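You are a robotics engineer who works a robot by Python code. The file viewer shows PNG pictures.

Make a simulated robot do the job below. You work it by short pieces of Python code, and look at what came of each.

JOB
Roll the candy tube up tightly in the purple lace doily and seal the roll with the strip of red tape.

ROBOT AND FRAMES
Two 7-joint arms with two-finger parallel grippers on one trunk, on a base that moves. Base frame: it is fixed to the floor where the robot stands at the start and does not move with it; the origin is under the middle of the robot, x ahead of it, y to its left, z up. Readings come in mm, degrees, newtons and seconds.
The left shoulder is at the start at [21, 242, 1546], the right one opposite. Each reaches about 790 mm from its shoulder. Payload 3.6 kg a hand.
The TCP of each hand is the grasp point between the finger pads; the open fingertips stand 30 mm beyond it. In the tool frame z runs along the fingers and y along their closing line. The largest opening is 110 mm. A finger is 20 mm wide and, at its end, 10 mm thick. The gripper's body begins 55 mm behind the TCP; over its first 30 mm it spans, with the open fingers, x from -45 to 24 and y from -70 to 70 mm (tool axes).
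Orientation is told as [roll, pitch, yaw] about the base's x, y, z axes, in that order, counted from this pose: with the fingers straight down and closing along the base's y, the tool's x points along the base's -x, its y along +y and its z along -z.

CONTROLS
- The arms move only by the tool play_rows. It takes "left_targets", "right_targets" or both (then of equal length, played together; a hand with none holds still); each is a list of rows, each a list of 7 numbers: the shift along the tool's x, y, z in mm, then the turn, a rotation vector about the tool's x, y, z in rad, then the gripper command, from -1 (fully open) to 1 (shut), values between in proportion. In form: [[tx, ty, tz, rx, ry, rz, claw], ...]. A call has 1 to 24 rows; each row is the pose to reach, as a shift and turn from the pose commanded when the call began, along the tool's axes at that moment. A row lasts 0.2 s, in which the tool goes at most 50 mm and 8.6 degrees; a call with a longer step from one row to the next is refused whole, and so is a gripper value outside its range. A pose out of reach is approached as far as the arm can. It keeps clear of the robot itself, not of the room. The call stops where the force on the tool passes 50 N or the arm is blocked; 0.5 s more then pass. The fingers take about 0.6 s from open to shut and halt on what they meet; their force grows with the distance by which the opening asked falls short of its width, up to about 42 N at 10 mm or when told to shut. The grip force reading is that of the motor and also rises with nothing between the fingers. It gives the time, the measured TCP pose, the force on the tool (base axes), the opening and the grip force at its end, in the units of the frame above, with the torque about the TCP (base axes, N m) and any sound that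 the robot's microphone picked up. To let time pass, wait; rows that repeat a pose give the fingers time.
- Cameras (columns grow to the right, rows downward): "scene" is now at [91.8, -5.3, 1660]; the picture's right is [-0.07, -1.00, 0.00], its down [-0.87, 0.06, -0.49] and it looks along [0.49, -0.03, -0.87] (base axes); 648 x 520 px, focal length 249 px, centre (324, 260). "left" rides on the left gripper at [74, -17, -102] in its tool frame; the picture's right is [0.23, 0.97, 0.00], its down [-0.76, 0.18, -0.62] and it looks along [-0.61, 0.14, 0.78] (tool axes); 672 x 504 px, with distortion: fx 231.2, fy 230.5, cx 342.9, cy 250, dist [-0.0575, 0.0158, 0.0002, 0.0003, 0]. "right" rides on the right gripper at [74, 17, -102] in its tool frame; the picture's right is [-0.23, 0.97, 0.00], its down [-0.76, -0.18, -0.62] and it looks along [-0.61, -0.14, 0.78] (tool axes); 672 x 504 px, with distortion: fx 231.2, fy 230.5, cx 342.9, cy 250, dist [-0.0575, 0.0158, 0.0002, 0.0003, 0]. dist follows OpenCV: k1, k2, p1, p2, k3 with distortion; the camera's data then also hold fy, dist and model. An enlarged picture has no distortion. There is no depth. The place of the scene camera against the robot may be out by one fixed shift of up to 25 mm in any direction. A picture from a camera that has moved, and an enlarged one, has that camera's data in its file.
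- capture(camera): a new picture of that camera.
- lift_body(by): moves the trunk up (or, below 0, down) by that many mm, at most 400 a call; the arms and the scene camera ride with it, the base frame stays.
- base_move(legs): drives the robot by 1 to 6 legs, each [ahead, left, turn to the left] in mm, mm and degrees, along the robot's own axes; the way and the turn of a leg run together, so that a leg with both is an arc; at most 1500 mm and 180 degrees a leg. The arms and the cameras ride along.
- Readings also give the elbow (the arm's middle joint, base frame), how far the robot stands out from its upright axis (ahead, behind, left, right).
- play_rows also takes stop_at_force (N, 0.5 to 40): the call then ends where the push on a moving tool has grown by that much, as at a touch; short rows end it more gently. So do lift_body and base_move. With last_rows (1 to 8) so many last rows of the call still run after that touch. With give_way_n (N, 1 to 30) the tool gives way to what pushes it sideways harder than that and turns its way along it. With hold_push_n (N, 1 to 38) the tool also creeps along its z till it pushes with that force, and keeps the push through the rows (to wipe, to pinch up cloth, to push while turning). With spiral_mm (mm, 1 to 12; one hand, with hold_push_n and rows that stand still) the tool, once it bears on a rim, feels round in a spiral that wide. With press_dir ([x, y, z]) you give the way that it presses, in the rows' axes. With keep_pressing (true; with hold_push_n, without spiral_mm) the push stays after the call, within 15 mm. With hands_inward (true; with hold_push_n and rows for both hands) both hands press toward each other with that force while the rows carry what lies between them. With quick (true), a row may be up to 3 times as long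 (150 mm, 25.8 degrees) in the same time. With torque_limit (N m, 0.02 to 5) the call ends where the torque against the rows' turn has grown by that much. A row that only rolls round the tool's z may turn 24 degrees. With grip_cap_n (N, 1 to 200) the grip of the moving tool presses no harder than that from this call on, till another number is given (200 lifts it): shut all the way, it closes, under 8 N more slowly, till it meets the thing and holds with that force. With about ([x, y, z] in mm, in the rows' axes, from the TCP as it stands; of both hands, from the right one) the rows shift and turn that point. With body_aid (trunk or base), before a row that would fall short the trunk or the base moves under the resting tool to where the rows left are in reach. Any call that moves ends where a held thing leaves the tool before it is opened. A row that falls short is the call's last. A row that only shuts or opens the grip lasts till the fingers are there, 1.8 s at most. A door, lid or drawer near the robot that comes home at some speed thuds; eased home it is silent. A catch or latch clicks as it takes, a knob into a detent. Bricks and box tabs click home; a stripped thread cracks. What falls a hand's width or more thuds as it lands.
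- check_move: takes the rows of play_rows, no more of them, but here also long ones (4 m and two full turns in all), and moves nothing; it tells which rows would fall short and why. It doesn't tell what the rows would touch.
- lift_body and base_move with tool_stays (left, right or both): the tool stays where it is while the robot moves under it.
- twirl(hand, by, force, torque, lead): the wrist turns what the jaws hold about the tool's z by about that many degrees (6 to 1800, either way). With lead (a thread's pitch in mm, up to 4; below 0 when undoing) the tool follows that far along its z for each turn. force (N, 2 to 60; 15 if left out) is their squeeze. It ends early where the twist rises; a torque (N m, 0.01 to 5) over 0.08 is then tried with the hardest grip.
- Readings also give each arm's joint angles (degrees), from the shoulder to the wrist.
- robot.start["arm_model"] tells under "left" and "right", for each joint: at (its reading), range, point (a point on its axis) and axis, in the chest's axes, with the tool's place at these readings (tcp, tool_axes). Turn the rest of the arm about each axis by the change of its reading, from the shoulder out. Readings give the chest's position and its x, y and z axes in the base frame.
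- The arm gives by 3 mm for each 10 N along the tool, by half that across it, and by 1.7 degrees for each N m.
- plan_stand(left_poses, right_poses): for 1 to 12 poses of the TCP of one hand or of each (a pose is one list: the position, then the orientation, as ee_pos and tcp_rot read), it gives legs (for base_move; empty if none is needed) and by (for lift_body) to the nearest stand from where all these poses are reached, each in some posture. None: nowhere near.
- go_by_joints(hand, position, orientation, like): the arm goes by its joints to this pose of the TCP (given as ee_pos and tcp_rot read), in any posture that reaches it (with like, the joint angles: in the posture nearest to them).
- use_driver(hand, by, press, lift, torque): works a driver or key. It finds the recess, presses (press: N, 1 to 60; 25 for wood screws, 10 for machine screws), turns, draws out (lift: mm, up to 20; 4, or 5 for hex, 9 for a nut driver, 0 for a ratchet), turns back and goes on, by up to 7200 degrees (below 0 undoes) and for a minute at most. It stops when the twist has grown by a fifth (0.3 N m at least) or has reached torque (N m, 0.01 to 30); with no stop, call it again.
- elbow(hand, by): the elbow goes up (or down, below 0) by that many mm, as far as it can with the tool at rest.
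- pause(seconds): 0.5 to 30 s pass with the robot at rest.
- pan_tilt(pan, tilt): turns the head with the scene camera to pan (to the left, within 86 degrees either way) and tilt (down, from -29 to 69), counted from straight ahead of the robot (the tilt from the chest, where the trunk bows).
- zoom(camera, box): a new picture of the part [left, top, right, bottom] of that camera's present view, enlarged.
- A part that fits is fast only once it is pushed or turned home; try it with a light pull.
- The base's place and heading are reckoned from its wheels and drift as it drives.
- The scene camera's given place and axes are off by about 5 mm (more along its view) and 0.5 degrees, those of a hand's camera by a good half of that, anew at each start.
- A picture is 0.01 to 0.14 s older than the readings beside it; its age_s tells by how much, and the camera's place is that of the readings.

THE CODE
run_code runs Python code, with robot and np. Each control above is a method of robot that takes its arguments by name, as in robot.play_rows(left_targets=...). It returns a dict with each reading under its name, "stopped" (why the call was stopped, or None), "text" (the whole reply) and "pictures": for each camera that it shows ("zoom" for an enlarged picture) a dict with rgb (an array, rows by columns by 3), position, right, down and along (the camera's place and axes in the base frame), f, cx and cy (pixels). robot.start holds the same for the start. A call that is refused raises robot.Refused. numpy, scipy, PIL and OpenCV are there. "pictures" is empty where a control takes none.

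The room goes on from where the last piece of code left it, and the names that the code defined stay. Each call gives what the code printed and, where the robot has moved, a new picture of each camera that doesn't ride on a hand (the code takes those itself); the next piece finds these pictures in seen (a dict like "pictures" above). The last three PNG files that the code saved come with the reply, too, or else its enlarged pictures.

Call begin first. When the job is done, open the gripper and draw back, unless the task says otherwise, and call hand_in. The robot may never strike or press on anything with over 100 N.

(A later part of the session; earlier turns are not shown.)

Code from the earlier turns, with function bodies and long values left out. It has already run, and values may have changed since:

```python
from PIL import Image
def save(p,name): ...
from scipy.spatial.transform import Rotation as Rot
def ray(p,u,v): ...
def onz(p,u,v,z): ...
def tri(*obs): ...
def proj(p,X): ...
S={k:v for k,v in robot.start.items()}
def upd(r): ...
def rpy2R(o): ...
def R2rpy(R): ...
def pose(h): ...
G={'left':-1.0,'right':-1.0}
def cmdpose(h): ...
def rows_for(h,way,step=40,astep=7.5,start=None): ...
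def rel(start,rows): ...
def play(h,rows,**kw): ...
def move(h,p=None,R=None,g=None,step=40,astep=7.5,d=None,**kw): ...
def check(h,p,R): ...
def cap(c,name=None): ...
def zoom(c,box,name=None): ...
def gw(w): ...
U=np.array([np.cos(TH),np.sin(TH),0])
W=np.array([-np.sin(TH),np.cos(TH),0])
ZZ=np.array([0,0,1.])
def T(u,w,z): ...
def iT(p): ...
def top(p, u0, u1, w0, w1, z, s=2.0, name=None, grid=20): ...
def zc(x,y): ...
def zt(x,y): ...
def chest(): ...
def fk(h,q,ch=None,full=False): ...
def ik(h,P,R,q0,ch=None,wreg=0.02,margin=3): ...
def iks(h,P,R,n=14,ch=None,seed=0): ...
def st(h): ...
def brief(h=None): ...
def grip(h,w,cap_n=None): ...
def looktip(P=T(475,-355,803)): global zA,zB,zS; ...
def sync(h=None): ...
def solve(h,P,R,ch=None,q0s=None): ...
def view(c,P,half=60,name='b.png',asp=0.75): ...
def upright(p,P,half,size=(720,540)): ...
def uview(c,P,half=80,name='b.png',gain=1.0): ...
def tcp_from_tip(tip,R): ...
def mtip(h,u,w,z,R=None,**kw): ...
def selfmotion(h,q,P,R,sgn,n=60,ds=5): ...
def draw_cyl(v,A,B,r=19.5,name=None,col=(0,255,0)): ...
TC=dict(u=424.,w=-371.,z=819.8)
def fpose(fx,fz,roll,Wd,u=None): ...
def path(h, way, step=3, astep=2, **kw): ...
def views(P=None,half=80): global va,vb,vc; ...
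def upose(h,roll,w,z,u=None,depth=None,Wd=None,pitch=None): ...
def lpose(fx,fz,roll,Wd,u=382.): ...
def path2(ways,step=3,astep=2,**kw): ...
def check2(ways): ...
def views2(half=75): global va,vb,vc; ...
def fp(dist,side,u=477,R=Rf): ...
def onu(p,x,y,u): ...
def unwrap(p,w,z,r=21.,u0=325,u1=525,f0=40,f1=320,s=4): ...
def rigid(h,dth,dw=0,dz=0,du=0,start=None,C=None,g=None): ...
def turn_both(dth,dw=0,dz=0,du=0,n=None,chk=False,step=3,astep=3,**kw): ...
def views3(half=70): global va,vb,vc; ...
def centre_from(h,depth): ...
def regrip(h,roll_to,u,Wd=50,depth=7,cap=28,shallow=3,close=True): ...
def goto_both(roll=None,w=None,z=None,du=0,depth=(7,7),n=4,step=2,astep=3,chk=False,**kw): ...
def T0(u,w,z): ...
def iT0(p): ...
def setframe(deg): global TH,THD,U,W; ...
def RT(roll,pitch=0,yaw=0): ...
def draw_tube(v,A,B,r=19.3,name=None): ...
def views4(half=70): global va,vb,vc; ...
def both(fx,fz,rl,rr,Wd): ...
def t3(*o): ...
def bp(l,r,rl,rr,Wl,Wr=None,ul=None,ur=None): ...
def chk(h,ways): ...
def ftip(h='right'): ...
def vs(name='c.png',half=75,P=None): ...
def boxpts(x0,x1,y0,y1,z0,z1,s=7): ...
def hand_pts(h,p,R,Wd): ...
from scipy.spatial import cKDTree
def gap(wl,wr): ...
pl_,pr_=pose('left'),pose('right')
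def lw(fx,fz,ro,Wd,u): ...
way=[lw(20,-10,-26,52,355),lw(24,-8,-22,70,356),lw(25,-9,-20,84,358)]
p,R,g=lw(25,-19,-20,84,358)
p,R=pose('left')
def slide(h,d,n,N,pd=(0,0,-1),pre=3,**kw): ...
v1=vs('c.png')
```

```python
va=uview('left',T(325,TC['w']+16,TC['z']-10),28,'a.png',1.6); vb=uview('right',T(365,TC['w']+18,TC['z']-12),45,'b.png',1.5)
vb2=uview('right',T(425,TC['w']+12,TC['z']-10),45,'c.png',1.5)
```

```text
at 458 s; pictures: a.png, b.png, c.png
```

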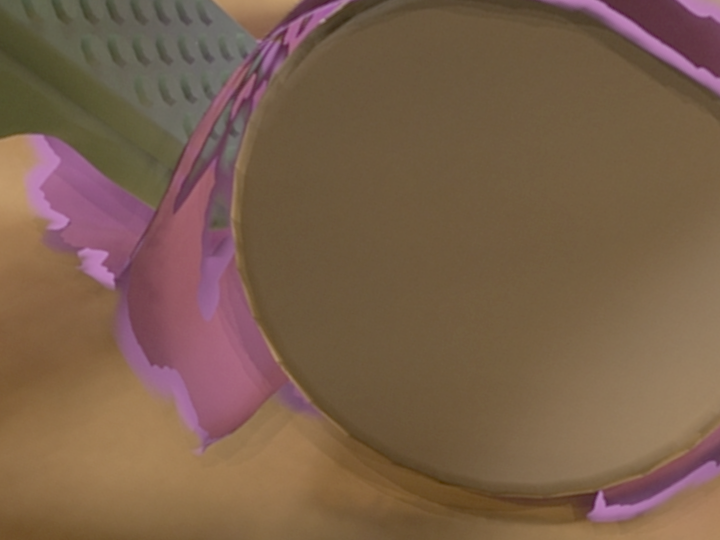

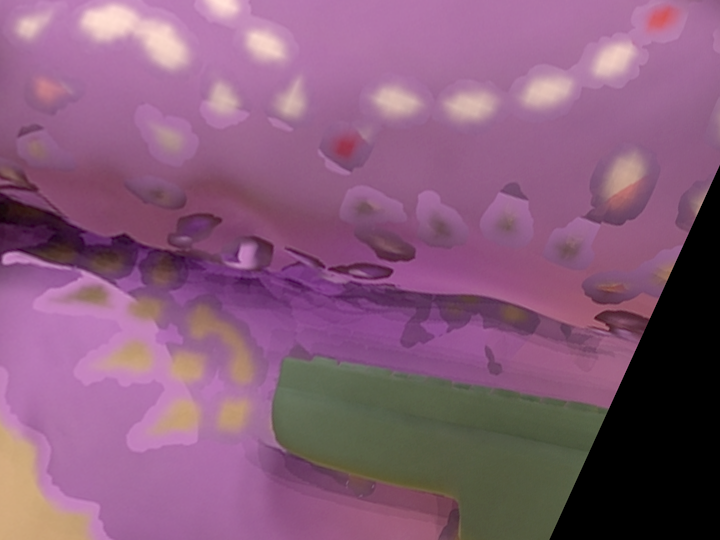

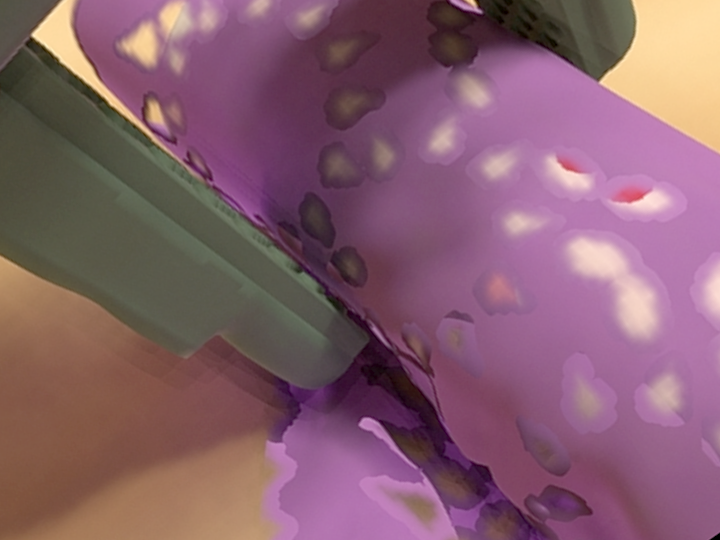

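```python
print(onu(va,520,215,310))
cw=-471.5
def lway(ro,d,Wd,u=352,w=None,z=820.8): return upose('left',ro,cw if w is None else w,z,u=u,depth=d,Wd=Wd)
move('left',d=[0,0,6],step=2)
way=[lw(30,-4,-16,72,358),lway(-6,2,52),lway(-2,3,42)]
path('left',way,step=2.5,astep=2.5)
va=uview('left',T(TC['u']-55,TC['w']+5,TC['z']),60,'a.png',1.4)
way=[lway(-10,5,41.5),lway(-18,6,41.5),lway(-27,6,41.5)]
path('left',way,step=2,astep=2)
vb=uview('left',T(TC['u']-55,TC['w']+5,TC['z']),60,'b.png',1.4)
vc=uview('right',T(TC['u'],TC['w']+13,TC['z']),80,'c.png',1.1)
```

```text
[ 310.         -470.19810951  821.76108564]
left T [ 339.5 -471.1  847.9] rot [-29.8, -45.8, 42.8] F [ 0.6 -0.3  0.6] w 84.2 gf 0.0 q [ 46.   2. -91.  87.  13. -86. 133.] elb [ 163. -145. 1006.]
left T [ 329.8 -470.4  843.4] rot [-3.5, -50.1, 23.1] F [ 0.1 -3.5  2.7] w 40.4 gf 3.6 q [  44.   -5.  -90.   81.   20. -102.  125.] elb [ 156. -182. 1005.]
left T [ 329.4 -460.2  838.6] rot [-38.5, -43.0, 49.2] F [ 0.4 -1.8  2.5] w 41.6 gf 2.0 q [ 44.   6. -92.  90.   7. -81. 138.] elb [ 155. -122.  999.]
at 465 s; pictures: scene, a.png, b.png, c.png
```

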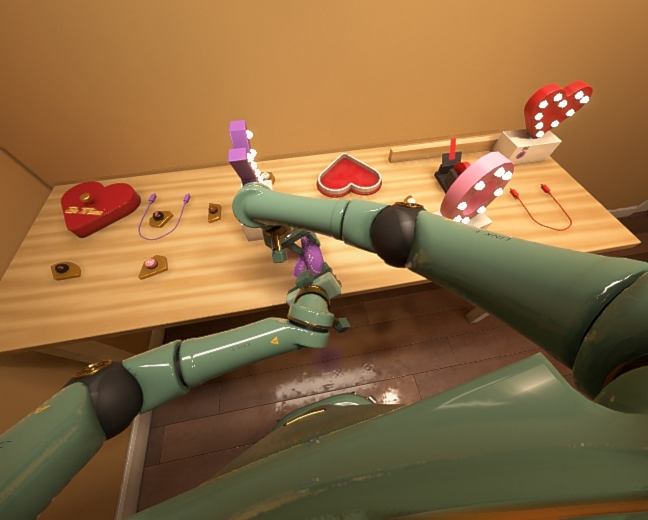

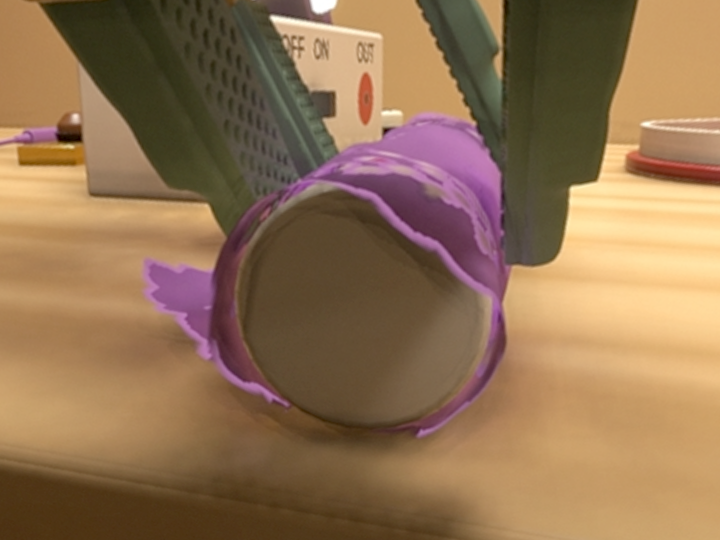

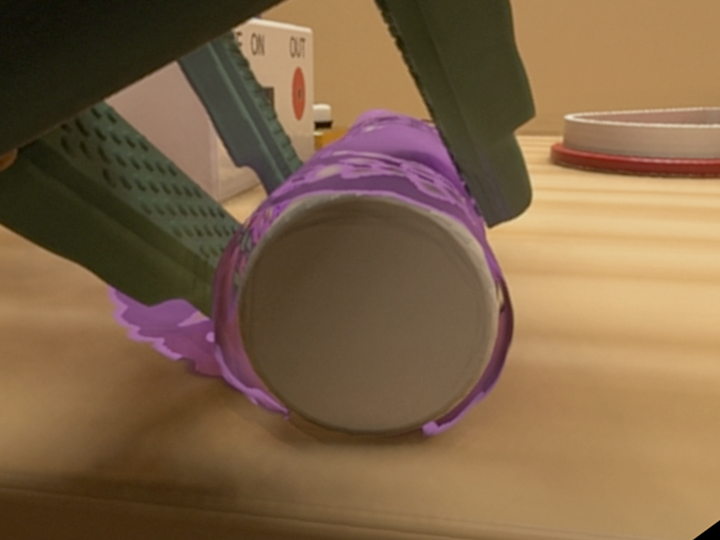

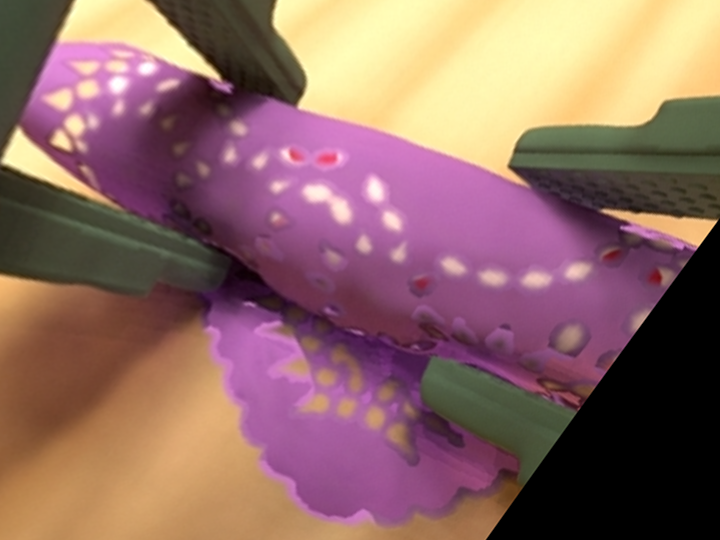

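```python
def rg(h,roll_to,u,Wd=47,depth=6,capn=18,z=820.6,w=None,close=True):
    c,r0=centre_from(h,depth); w=c[1] if w is None else w
    grip(h,Wd,200); sync(h)
    n=max(2,int(abs(roll_to-r0)/7))
    way=[upose(h,r0+(roll_to-r0)*i/n,w,z,u=c[0]+(u-c[0])*i/n,depth=depth-2*(i<n),Wd=Wd) for i in range(1,n+1)]
    path(h,way,step=3,astep=3.5); sync(h)
    if close:
        grip(h,0,capn); upd(robot.pause(seconds=0.6)); sync(h); print(h,centre_from(h,depth),S[h+'_grip_width'],S[h+'_force'])
rg('left',-4,352,w=-471.5)
rg('right',-4,424,w=-471.8,depth=5.5)
TC['w']=-471.6;TC['z']=820.6
views4(70)
```

```text
left T [ 329.  -461.3  838.7] rot [-38.8, -43.1, 49.4] F [-0.7 -1.9  5.5] w 46.2 gf 0.1 q [ 44.   6. -92.  90.   6. -81. 138.] elb [ 156. -123. 1000.]
left T [ 329.5 -470.3  839.4] rot [-6.2, -49.7, 25.1] F [-0.4 -0.7  0.2] w 46.9 gf 0.1 q [  44.   -4.  -91.   81.   20. -100.  125.] elb [ 158. -174. 1001.]
left T [ 329.6 -470.6  839.3] rot [-5.8, -49.5, 24.7] F [ 0.3 -0.5 -0.2] w 40.2 gf 16.5 q [  44.   -4.  -91.   81.   20. -100.  125.] elb [ 154. -177. 1006.]
left (array([ 352.4, -472.1,  818.3]), np.float64(-3.8)) 40.2 [-0.1, -1.2, -1.0]
right T [ 426.6 -460.4  842.9] rot [-27.8, 0.2, 20.2] F [-0.5 -0.4  1.6] w 47.0 gf 0.0 q [  62.   -2.  -74.   49.   81. -126.   94.] elb [ 224. -571. 1080.]
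right T [ 424.4 -469.4  846.6] rot [-4.0, -0.1, 20.8] F [-0.3  0.   0.6] w 47.2 gf 0.0 q [  57.   13.  -64.   69.   83. -111.   83.] elb [ 212. -653. 1062.]
right T [ 424.4 -469.9  846.1] rot [-3.9, -0.2, 20.7] F [0.3 0.6 0.7] w 40.5 gf 16.0 q [  57.   13.  -64.   69.   83. -111.   83.] elb [ 212. -653. 1062.]
right (array([ 424.4, -471.4,  821.8]), np.float64(-3.9)) 40.5 [0.0, 0.9, 0.0]
at 473 s; pictures: scene, a.png, b.png, c.png
```

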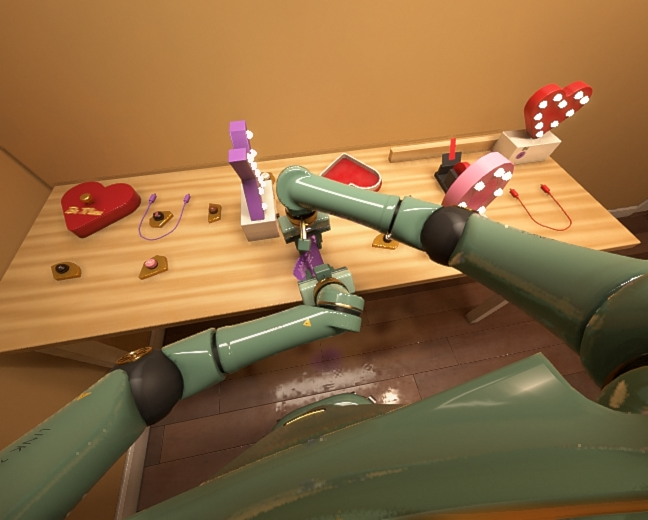

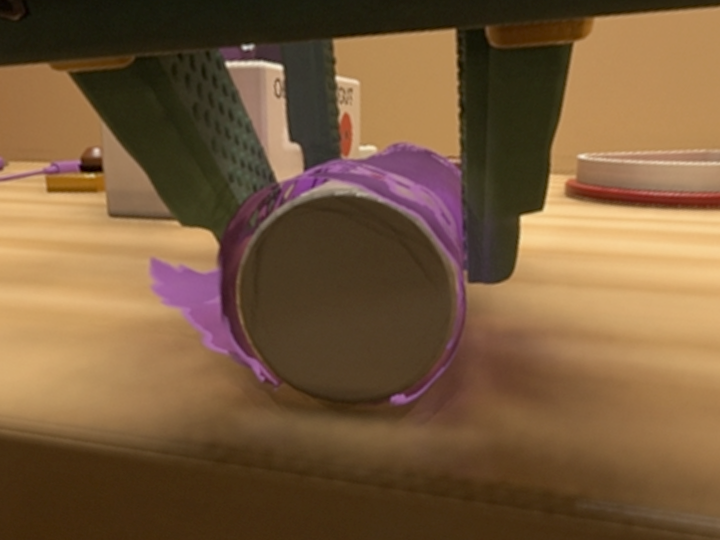

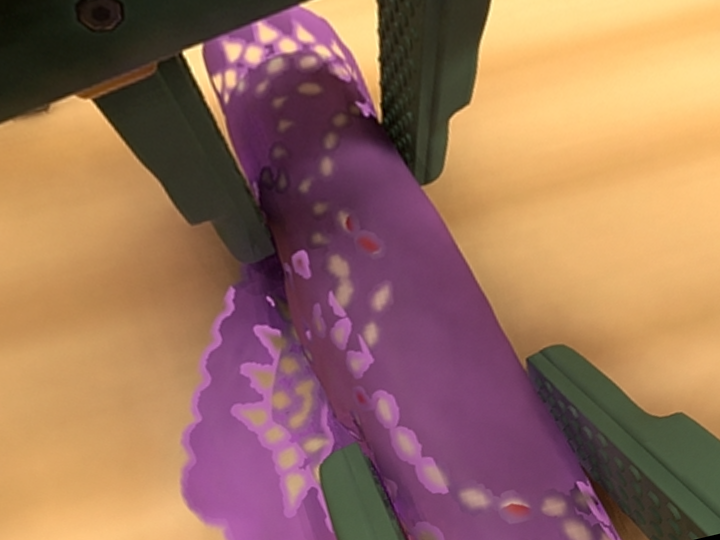

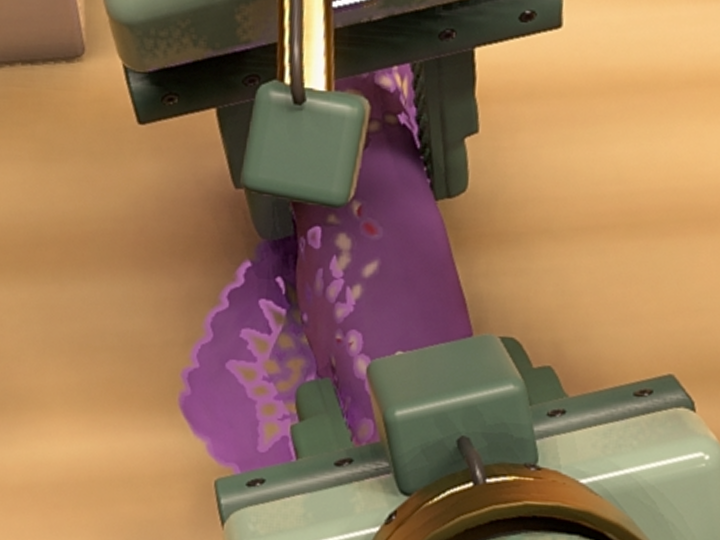

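```python
turn_both(-19,dw=np.radians(19)*20.3,dz=-0.3,n=4,step=2,astep=2)
print(centre_from('left',8.3),centre_from('right',4.3))
w0=TC['w']
rg('left',18,352,w=w0,z=821)
rg('right',18,424,w=w0,depth=6)
views4(70)
```

```text
left T [ 330.1 -457.1  839.7] rot [-32.9, -44.6, 44.9] F [-1.8  0.3  0.3] w 40.2 gf 16.8 q [ 45.   5. -93.  90.  11. -84. 136.] elb [ 161. -124. 1004.]
right T [ 424.2 -453.8  844.2] rot [-22.8, -0.1, 20.8] F [3.  1.  0.3] w 40.5 gf 15.9 q [  61.    1.  -72.   54.   81. -124.   93.] elb [ 226. -583. 1074.]
(array([ 353. , -464.3,  822.4]), np.float64(-22.8)) (array([ 424.3, -463.8,  820.5]), np.float64(-22.8))
left T [ 331.2 -456.9  839.3] rot [-32.9, -44.6, 44.9] F [0.2 0.3 0.3] w 47.1 gf 0.0 q [ 45.   5. -93.  90.  11. -84. 136.] elb [ 161. -124. 1004.]
left T [ 326.9 -471.7  840.7] rot [26.7, -46.9, 0.2] F [-0.2 -0.6 -0.4] w 47.1 gf 0.1 q [  44.  -14.  -91.   68.   25. -116.  117.] elb [ 145. -227. 1012.]
left T [ 327.4 -471.3  840.6] rot [27.1, -46.9, 0.4] F [-0.1  2.7 -0.1] w 40.1 gf 16.1 q [  43.  -14.  -91.   68.   25. -116.  117.] elb [ 145. -226. 1011.]
left (array([ 350.4, -464.6,  820.8]), np.float64(18.1)) 40.1 [-1.7, 2.3, -0.8]
right T [ 423.2 -453.1  843.2] rot [-22.9, 0.0, 21.0] F [ 0.7 -0.4 -0.4] w 47.3 gf 0.0 q [  61.    1.  -72.   54.   81. -124.   93.] elb [ 224. -583. 1074.]
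right T [ 423.  -473.9  843.4] rot [17.8, -0.3, 20.4] F [ 0.2 -0.3  0. ] w 47.3 gf 0.0 q [ 50.  20. -53.  74.  88. -95.  66.] elb [ 184. -695. 1039.]
right T [ 424.8 -474.7  842.9] rot [18.0, -0.1, 20.3] F [-1.5  1.6  0.8] w 40.4 gf 15.2 q [ 50.  20. -53.  73.  88. -95.  66.] elb [ 183. -694. 1041.]
right (array([ 424.9, -467.3,  820.1]), np.float64(18.0)) 40.4 [-1.1, 0.9, 1.7]
at 487 s; pictures: scene, a.png, b.png, c.png
```

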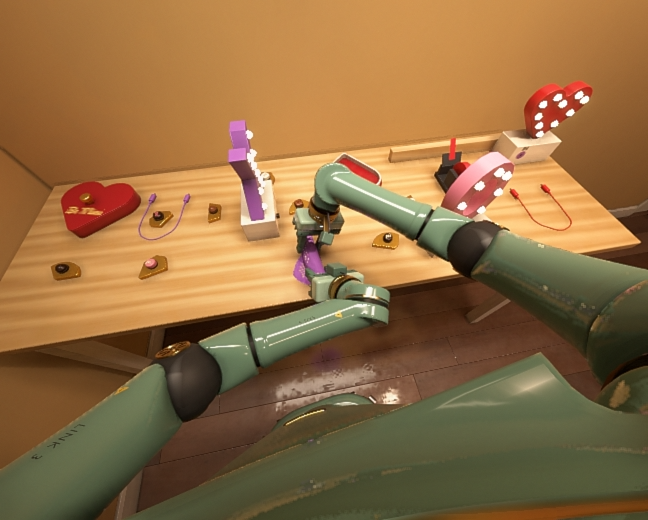

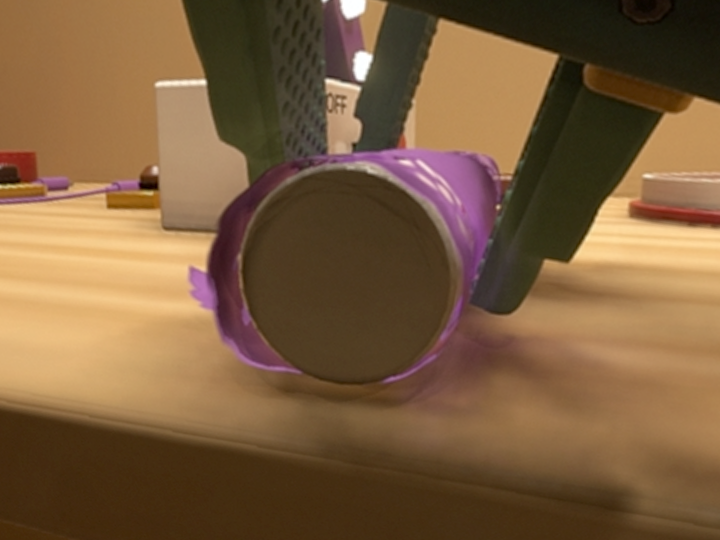

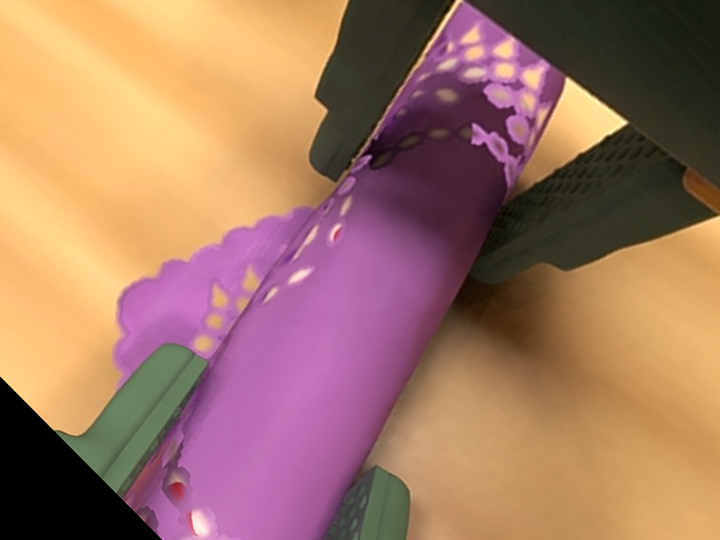

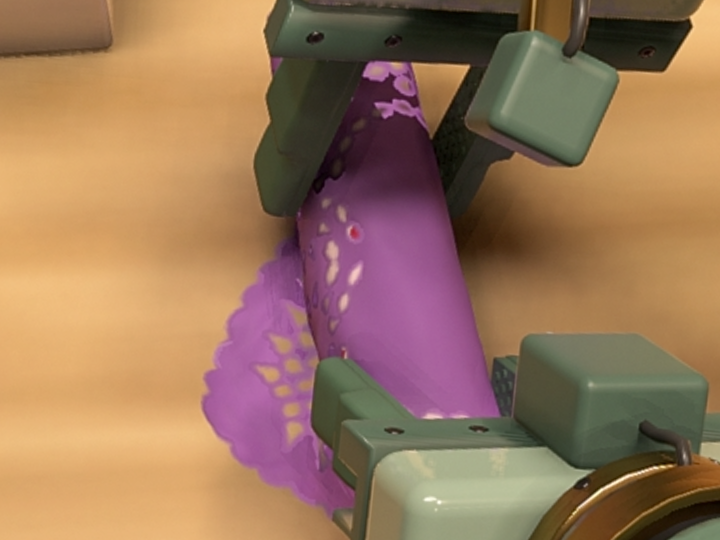

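```python
r=goto_both(roll=-24,w=-450.5,z=821.0,depth=(6,6),n=7,step=2,astep=2)
views4(70)
```

```text
left T [ 327.8 -440.8  840.8] rot [-35.2, -44.4, 46.8] F [-0.3  1.5  1.6] w 40.0 gf 16.0 q [ 44.   8. -92.  93.   9. -84. 137.] elb [ 158. -106. 1000.]
right T [ 424.2 -440.1  843.5] rot [-24.2, 0.0, 20.5] F [-0.5 -1.2 -2. ] w 40.3 gf 17.0 q [  61.   -3.  -72.   49.   80. -124.   93.] elb [ 222. -564. 1082.]
(array([ 350.8, -449.4,  821.8]), np.float64(-24.3)) (array([ 424.2, -450. ,  821.6]), np.float64(-24.2))
at 494 s; pictures: scene, a.png, b.png, c.png
```

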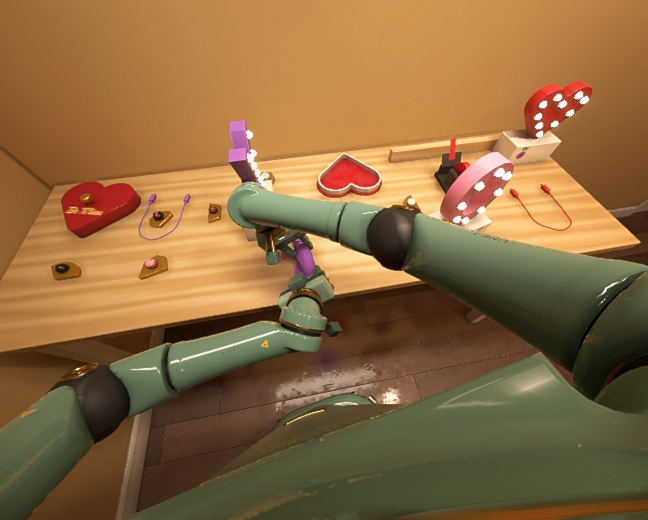

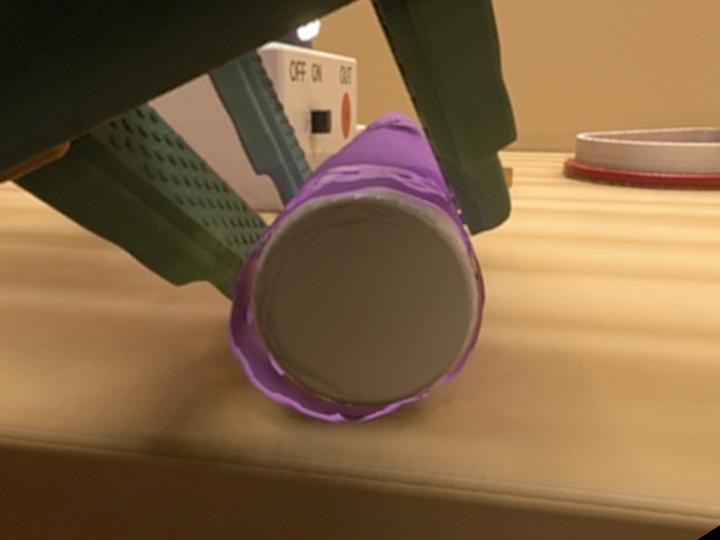

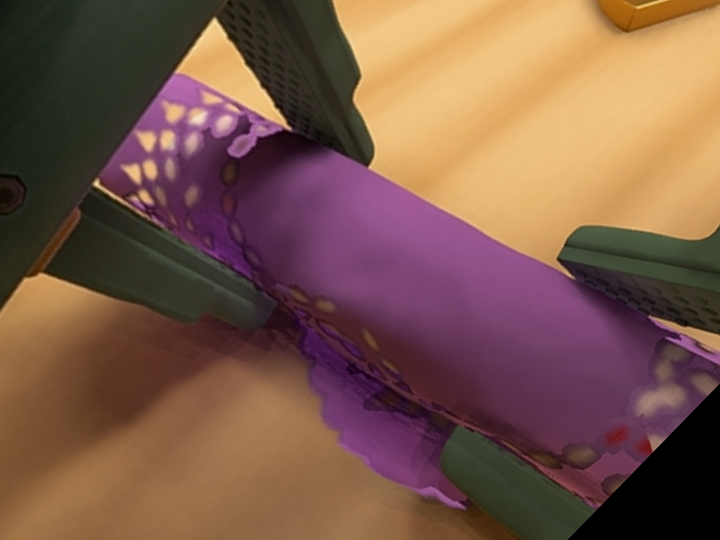

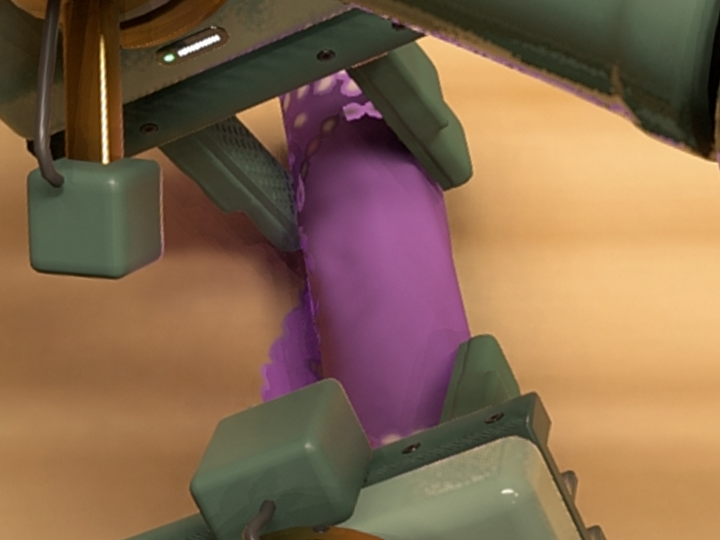

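```python
rg('right',0,424,Wd=52,w=-450,close=False)
move('right',d=[0,0,50],step=15)
rg('left',0,348,Wd=52,w=-450,z=823,close=False)
upd(robot.pause(seconds=2))
views4(70)
```

```text
right T [ 424.4 -439.7  843.3] rot [-24.2, 0.1, 20.5] F [-0.2 -0.3  0.3] w 52.2 gf 0.0 q [  61.   -3.  -72.   49.   80. -124.   93.] elb [ 223. -564. 1080.]
right T [ 424.6 -450.8  843.6] rot [-0.1, -0.3, 20.5] F [ 0.8  0.2 -0.2] w 52.2 gf 0.1 q [  56.   12.  -64.   68.   83. -107.   81.] elb [ 208. -648. 1059.]
right T [ 424.2 -451.   894.1] rot [-0.1, -0.3, 20.5] F [-0.   0.9  0.7] w 52.2 gf 0.0 q [  60.   14.  -63.   75.   91. -116.   89.] elb [ 221. -659. 1078.]
left T [ 327.7 -440.7  840.9] rot [-35.0, -44.4, 46.7] F [0.1 0.5 0. ] w 52.2 gf 0.1 q [ 44.   8. -92.  93.   9. -84. 137.] elb [ 157. -104. 1002.]
left T [ 324.  -451.   843.6] rot [0.0, -50.3, 20.6] F [ 0.5 -0.5 -0.3] w 52.2 gf 0.0 q [  44.   -2.  -91.   85.   21. -106.  125.] elb [ 152. -163.  999.]
at 503 s; pictures: scene, a.png, b.png, c.png
```

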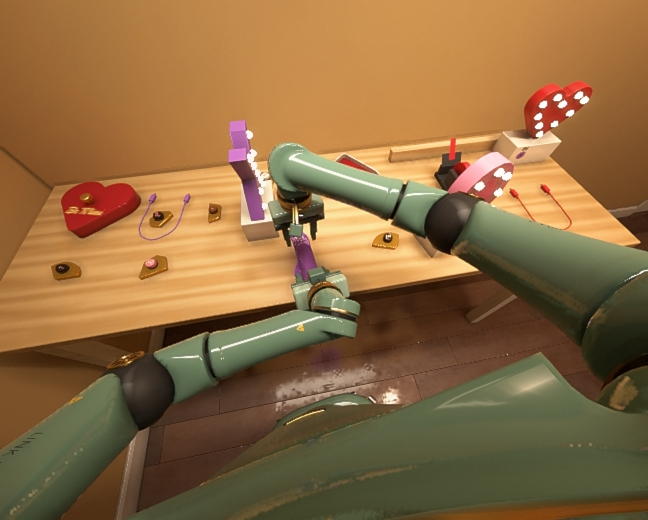

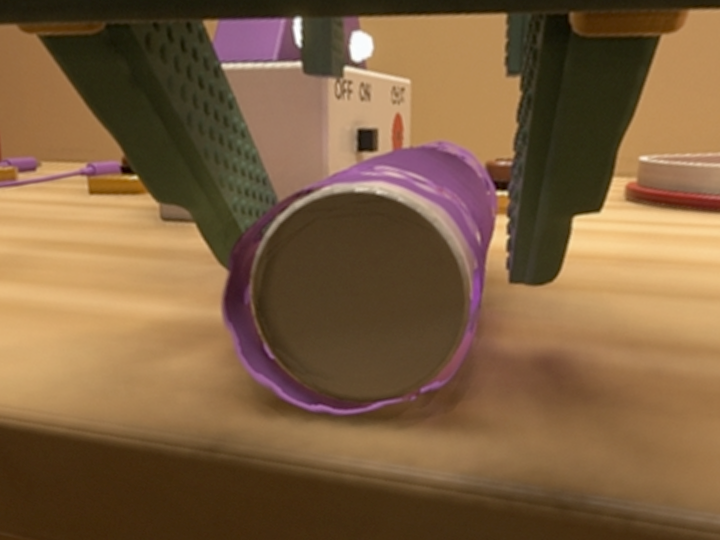

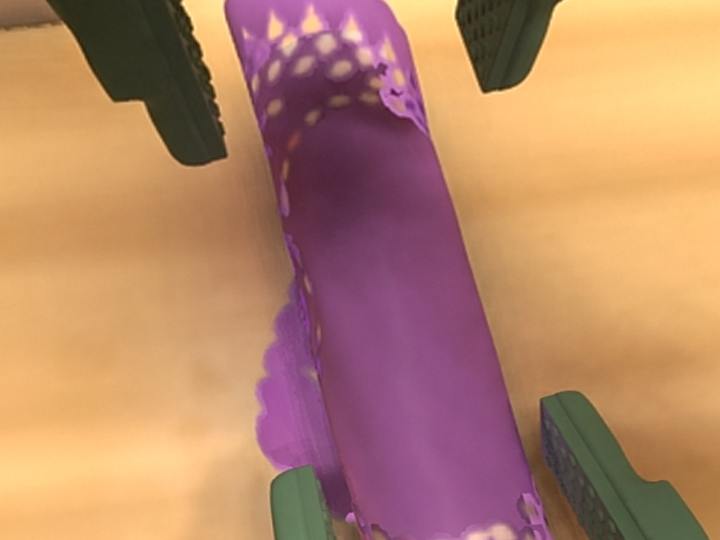

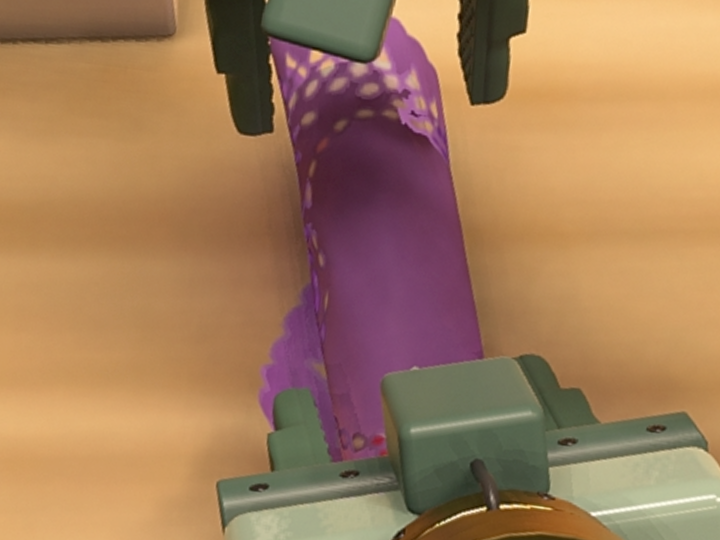

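```python
grip('left',66,200)
move('left',d=ZZ*35-U*10,step=8)
move('left',d=ZZ*25-U*20,step=15)
move('right',d=ZZ*50,step=20)
upd(robot.pause(seconds=4))
va=uview('left',T(350,-448,820),70,'a.png',1.3)
vb=uview('right',T(390,-448,820),110,'b.png',1.1)
vc=uview('scene',T(390,-448,820),130,'c.png',1.15)
```

```text
left T [ 324.2 -450.1  843.1] rot [0.1, -50.0, 20.5] F [-0.2  0.2 -0.1] w 66.0 gf 0.0 q [  44.   -2.  -90.   85.   22. -106.  124.] elb [ 152. -163.  999.]
left T [ 314.6 -448.6  878.7] rot [0.0, -49.9, 20.4] F [-0.5 -0.1 -0.2] w 66.0 gf 0.0 q [  42.   -2.  -87.   93.   25. -114.  124.] elb [ 148. -162. 1000.]
left T [ 296.3 -449.7  902.6] rot [0.0, -50.0, 20.6] F [ 0.5  0.8 -0.4] w 66.0 gf 0.0 q [  40.   -2.  -85.   98.   26. -122.  124.] elb [ 142. -163.  993.]
right T [ 426.2 -450.4  944.5] rot [-0.1, -0.4, 20.5] F [ 0.2 -0.3  0. ] w 52.2 gf 0.1 q [  65.   16.  -63.   79.  100. -124.   96.] elb [ 237. -667. 1103.]
at 511 s; pictures: scene, a.png, b.png, c.png
```

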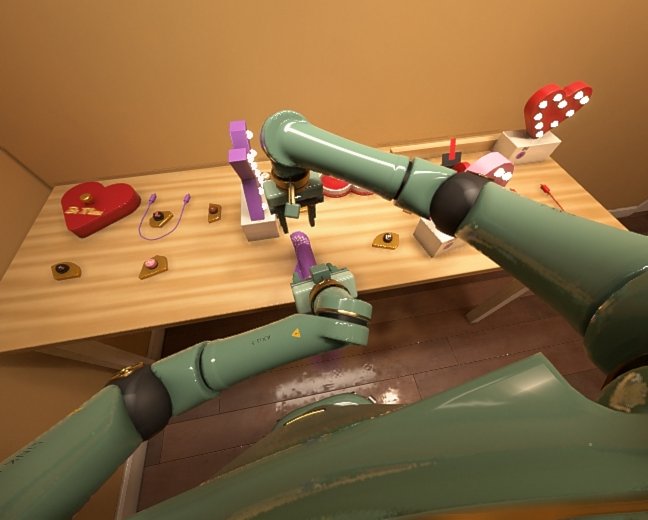

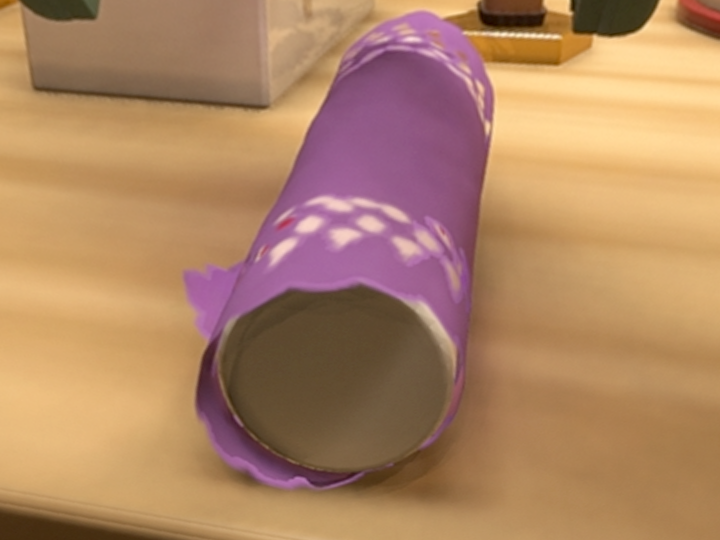

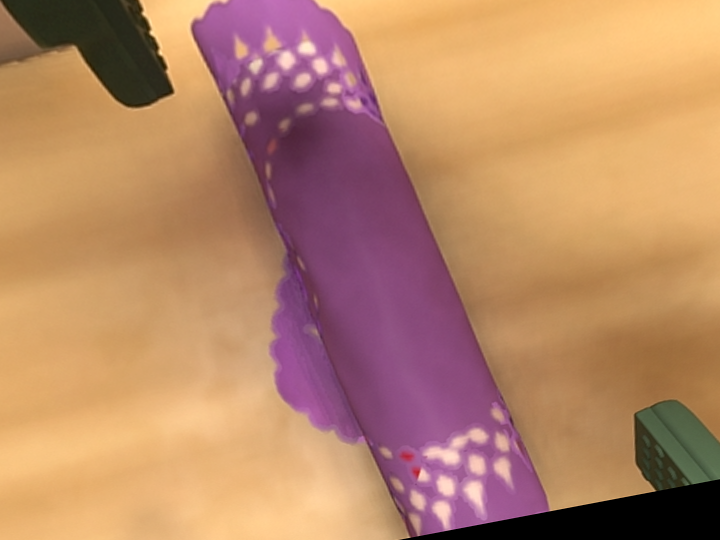

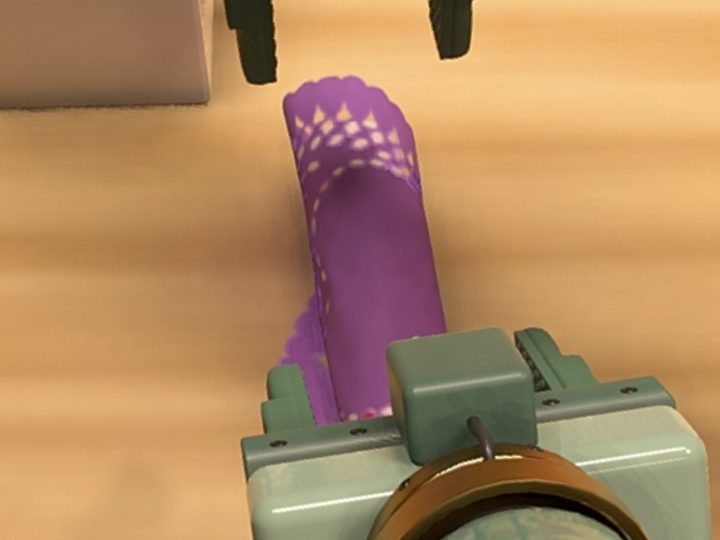

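```python
STAND=dict(base=list(S['robot x, y, heading']),chest=list(S['chest position']),ql=list(S['left_joint angles']),qr=list(S['right_joint angles']),pl=pose('left'),pr=pose('right'))
print(STAND['base'],STAND['chest'],S['stands out'],S['trunk travel left (down, up)'])
wl=[(T(280,-400,960),RT(0,-50),gw(66)),(T(280,-230,1000),RT(0,-50),gw(66))]
wr=[(T(400,-470,1040),RT(5,-10),gw(52)),(T(390,-520,1130),RT(5,-30),gw(52))]
chk('left',wl);chk('right',wr)
path('left',wl,step=30,astep=6);path('right',wr,step=25,astep=6)
brief()
r=upd(robot.pan_tilt(pan=-35,tilt=45))
vt=uview('scene',T0(725,-910,870),130,'c.png',1.2)
```

```text
[42.5, -375.3, 20.5] [74.5, -360.5, 1247.6] [573.0, 305.0, 301.0, 376.0] [-361.0, 402.0]
left hand would fall short: row 1, 2 (row 1: the arm would meet the robot's body; short by 5.0 mm and 0.0 degrees; the last pose is in reach with the trunk moved by 50.0 mm; with body_aid the robot looks for a place from which the rows are in reach)
every row is in reach
off by 183.7
time_s: 512.2
left_ee_pos: [407.1, -282.7, 952.3]
left_tcp_rot: [0.0, -49.9, 20.5]
left_force: [0.9, -0.1, 0.2]
left_wrist_torque: [-0.01, -0.01, -0.02]
left_grip_width: 66.0
left_grip_force: 0.0
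left_joint angles: [36.1, 3.2, -78.1, 114.6, 31.3, -135.2, 122.4]
left_elbow: [165.9, -82.1, 978.3]
left hand out of reach, approached as far as the arm can: row 3 (row 3: the arm would meet the robot's body; short by 9.0 mm and 0.0 degrees)
right_ee_pos: [556.8, -272.9, 944.3]
right_tcp_rot: [-0.1, -0.3, 20.5]
right_force: [-0.3, -0.6, 0.1]
right_wrist_torque: [-0.02, 0.0, -0.02]
right_grip_width: 52
left T [ 282.3 -407.4  952.3] rot [0.0, -49.9, 20.5] F [ 0.8 -0.4  0.2] w 66.0 gf 0.0 q [  36.    3.  -78.  115.   31. -135.  122.] elb [ 127. -135.  978.]
right T [ 391.9 -521.8 1130.8] rot [5.8, -29.6, 17.5] F [ 0.5 -0.1 -0.3] w 52.2 gf 0.0 q [  75.   39.  -56.  121.  104. -127.  114.] elb [ 209. -786. 1173.]
left T [ 282.3 -407.2  952.2] rot [0.1, -50.0, 20.6] F [ 1.  -0.1 -1. ] w 66.0 gf 0.0 q [  36.    3.  -78.  114.   31. -135.  122.] elb [ 126. -136.  982.]
right T [ 391.9 -521.8 1130.8] rot [5.8, -29.6, 17.5] F [ 0.5 -0.1 -0.3] w 52.2 gf 0.0 q [  75.   39.  -56.  121.  104. -127.  114.] elb [ 209. -786. 1173.]
at 516 s; pictures: scene, c.png
```

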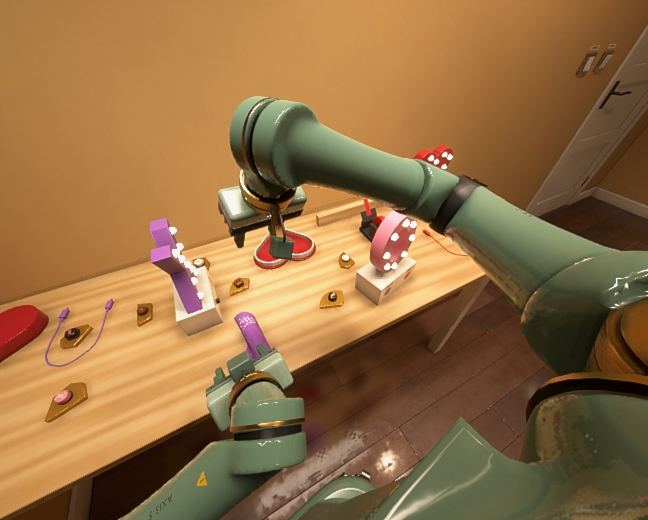

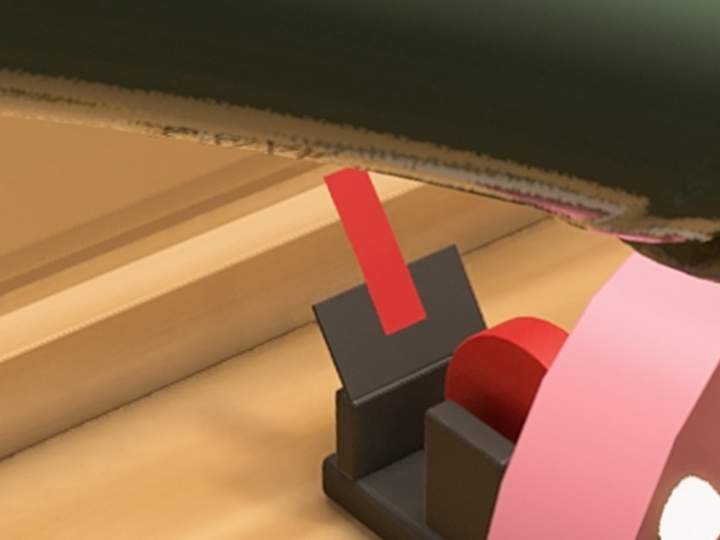

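```python
sync()
wl=[(T(320,-330,960),RT(0,-50),gw(66)),(T(330,-130,990),RT(0,-50),gw(66))]
chk('left',wl); path('left',wl,step=30,astep=6)
setframe(13)
def R2rpy(R):
    return Rot.from_matrix(R@np.diag([-1,1,-1])).as_euler('xyz',degrees=True)
print(R2rpy(pose('right')[1]),S['right_tcp_rot'])
for yaw in(90,-90):
  for tilt in(0,20):
    R=Rot.from_rotvec(W*np.radians(tilt)).as_matrix()@RT(0,0,yaw)
    ps=[list(T(748,-908,935))+list(R2rpy(R)),list(T(720,-908,1010))+list(R2rpy(R))]
    r=robot.plan_stand(right_poses=[[float(x) for x in p] for p in ps]); print(yaw,tilt,R[:,2]@U,r['text'])
print(iT(np.array([*S['robot x, y, heading'][:2],0])),iT(np.array(S['chest position'])),S['chest axes'])
```

```text
every row is in reach
left T [ 331.5 -127.4  991.9] rot [-0.1, -50.0, 20.5] F [-0.7 -0.2  0.1] w 66.0 gf 0.1 q [ 44.  62. -67. 140.  37. -93. 105.] elb [  77.  142. 1121.]
[  6.  -29.6  17.5] [6.0, -29.6, 17.5]
90 0 0.0 legs: [[225.0, -225.0, 0.0]]
by: 0.0
90 20 -0.34202014332566866 legs: [[225.0, -300.0, 0.0]]
by: -100.0
-90 0 0.0 legs: [[225.0, -225.0, 0.0]]
by: 0.0
-90 20 -0.34202014332566866 legs: [[225.0, -300.0, 0.0]]
by: -100.0
[ -43.03589805 -375.33894213    0.        ] [  -8.21955618 -369.00867049 1247.7       ] [[0.9322, 0.3483, -0.0988], [-0.35, 0.9367, 0.0], [0.0926, 0.0346, 0.9951]]
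at 518 s; pictures: scene
```

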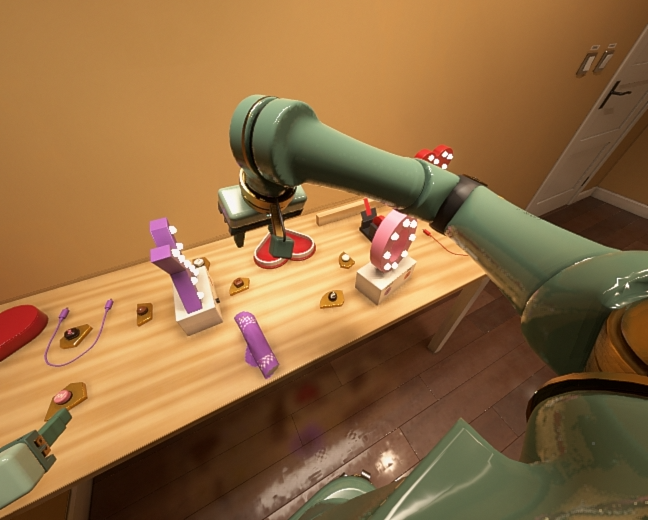

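```python
r=upd(robot.lift_body(by=80)); print(r['stopped'],S['chest position'])
r=upd(robot.base_move(legs=[[55,-252,0],[0,0,37.5]])); print(r['stopped'],S['robot x, y, heading'],S['stands out']); sync(); brief()
r=upd(robot.pan_tilt(pan=-62,tilt=45))
print(iT(np.array([*S['robot x, y, heading'][:2],0])),iT(np.array(S['chest position'])))
vt=uview('scene',T(725,-910,870),110,'c.png',1.2)
```

```text
None [60.1, -367.8, 1328.8]
None [181.3, -595.7, 56.9] [506.0, 304.0, 541.0, 503.0]
left T [ 184.9 -157.6 1070.4] rot [0.1, -50.2, 56.7] F [-0.1  0.5  0.8] w 66.0 gf 0.1 q [ 17.  49. -36. 137.  37. -96.  85.] elb [-195. -206. 1125.]
right T [ 500.8 -400.8 1209.4] rot [6.2, -29.9, 53.7] F [-0.1  0.5 -1.1] w 52.2 gf 0.0 q [  90.   44.  -77.  118.   99. -106.  108.] elb [ 553. -740. 1323.]
[  42.64994967 -621.21587375    0.        ] [  57.44684035 -609.1348131  1327.1       ]
at 524 s; pictures: scene, c.png
```

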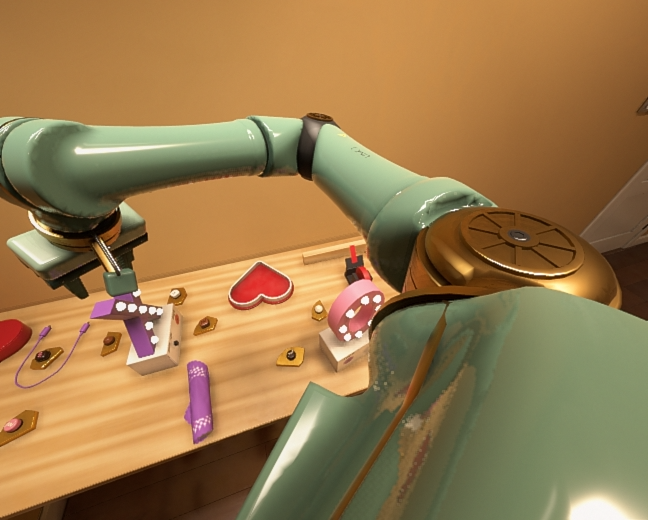

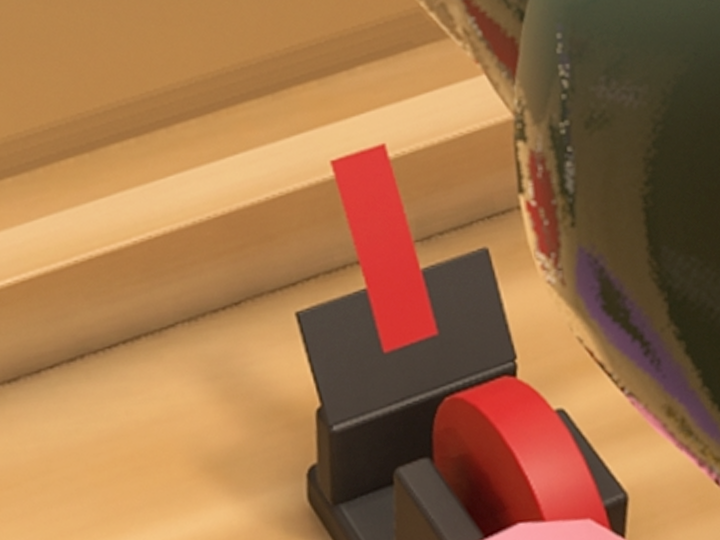

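```python
vt_scene=vt
Rp=RT(0,0,90)
for z in(1130,1000,930):
    q,e=ik('right',T(745,-908,z),Rp,S['right_joint angles']); P_,R_,pts=fk('right',q,full=True); print(z,q.round(),round(e,1),iT(pts[3]).round())
wr=[(T(620,-560,1200),RT(0,-10,65),gw(40)),(T(700,-760,1160),RT(0,0,80),gw(40)),(T(735,-905,1120),Rp,gw(40))]
chk('right',wr)
```

```text
1130 [  88.   93.  -86.   70.  125. -107.  -34.] 0.0 [ 466. -986. 1327.]
1000 [ 66.  86. -89.  63. 123. -77. -50.] 0.0 [ 485. -963. 1304.]
930 [ 46.  78. -76.  53. 123. -69. -57.] 0.1 [ 495. -939. 1263.]
every row is in reach
at 524 s; pictures: scene
```

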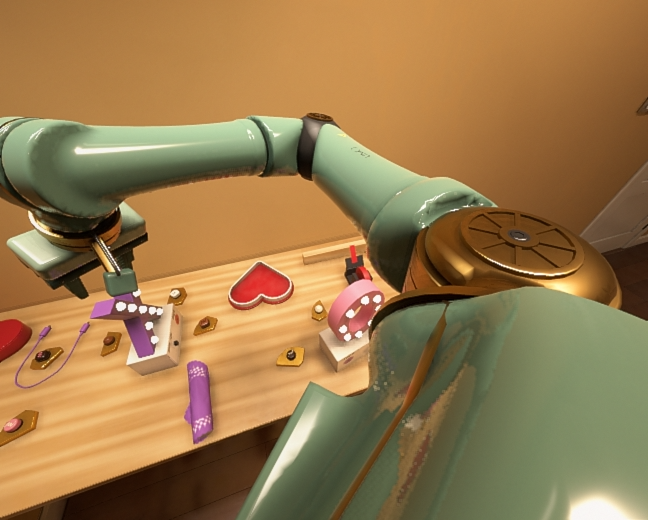

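```python
path('right',wr,step=30,astep=5)
def rawsave(c,name,k=2):
    p=cap(c);Image.fromarray(p['rgb']).resize((p['rgb'].shape[1]*k,p['rgb'].shape[0]*k),Image.BICUBIC).save(name);return p
p1=rawsave('right','a.png')
t1=uview('right',T(730,-908,885),60,'b.png',1.1)
```

```text
right T [ 737.  -905.  1120.6] rot [-0.3, 0.2, 102.8] F [-0.6  0.2 -0.3] w 40.1 gf 0.0 q [  74.   95.  -76.   74.  125. -103.  -34.] elb [ 461. -992. 1332.]
at 530 s; pictures: scene, a.png, b.png
```

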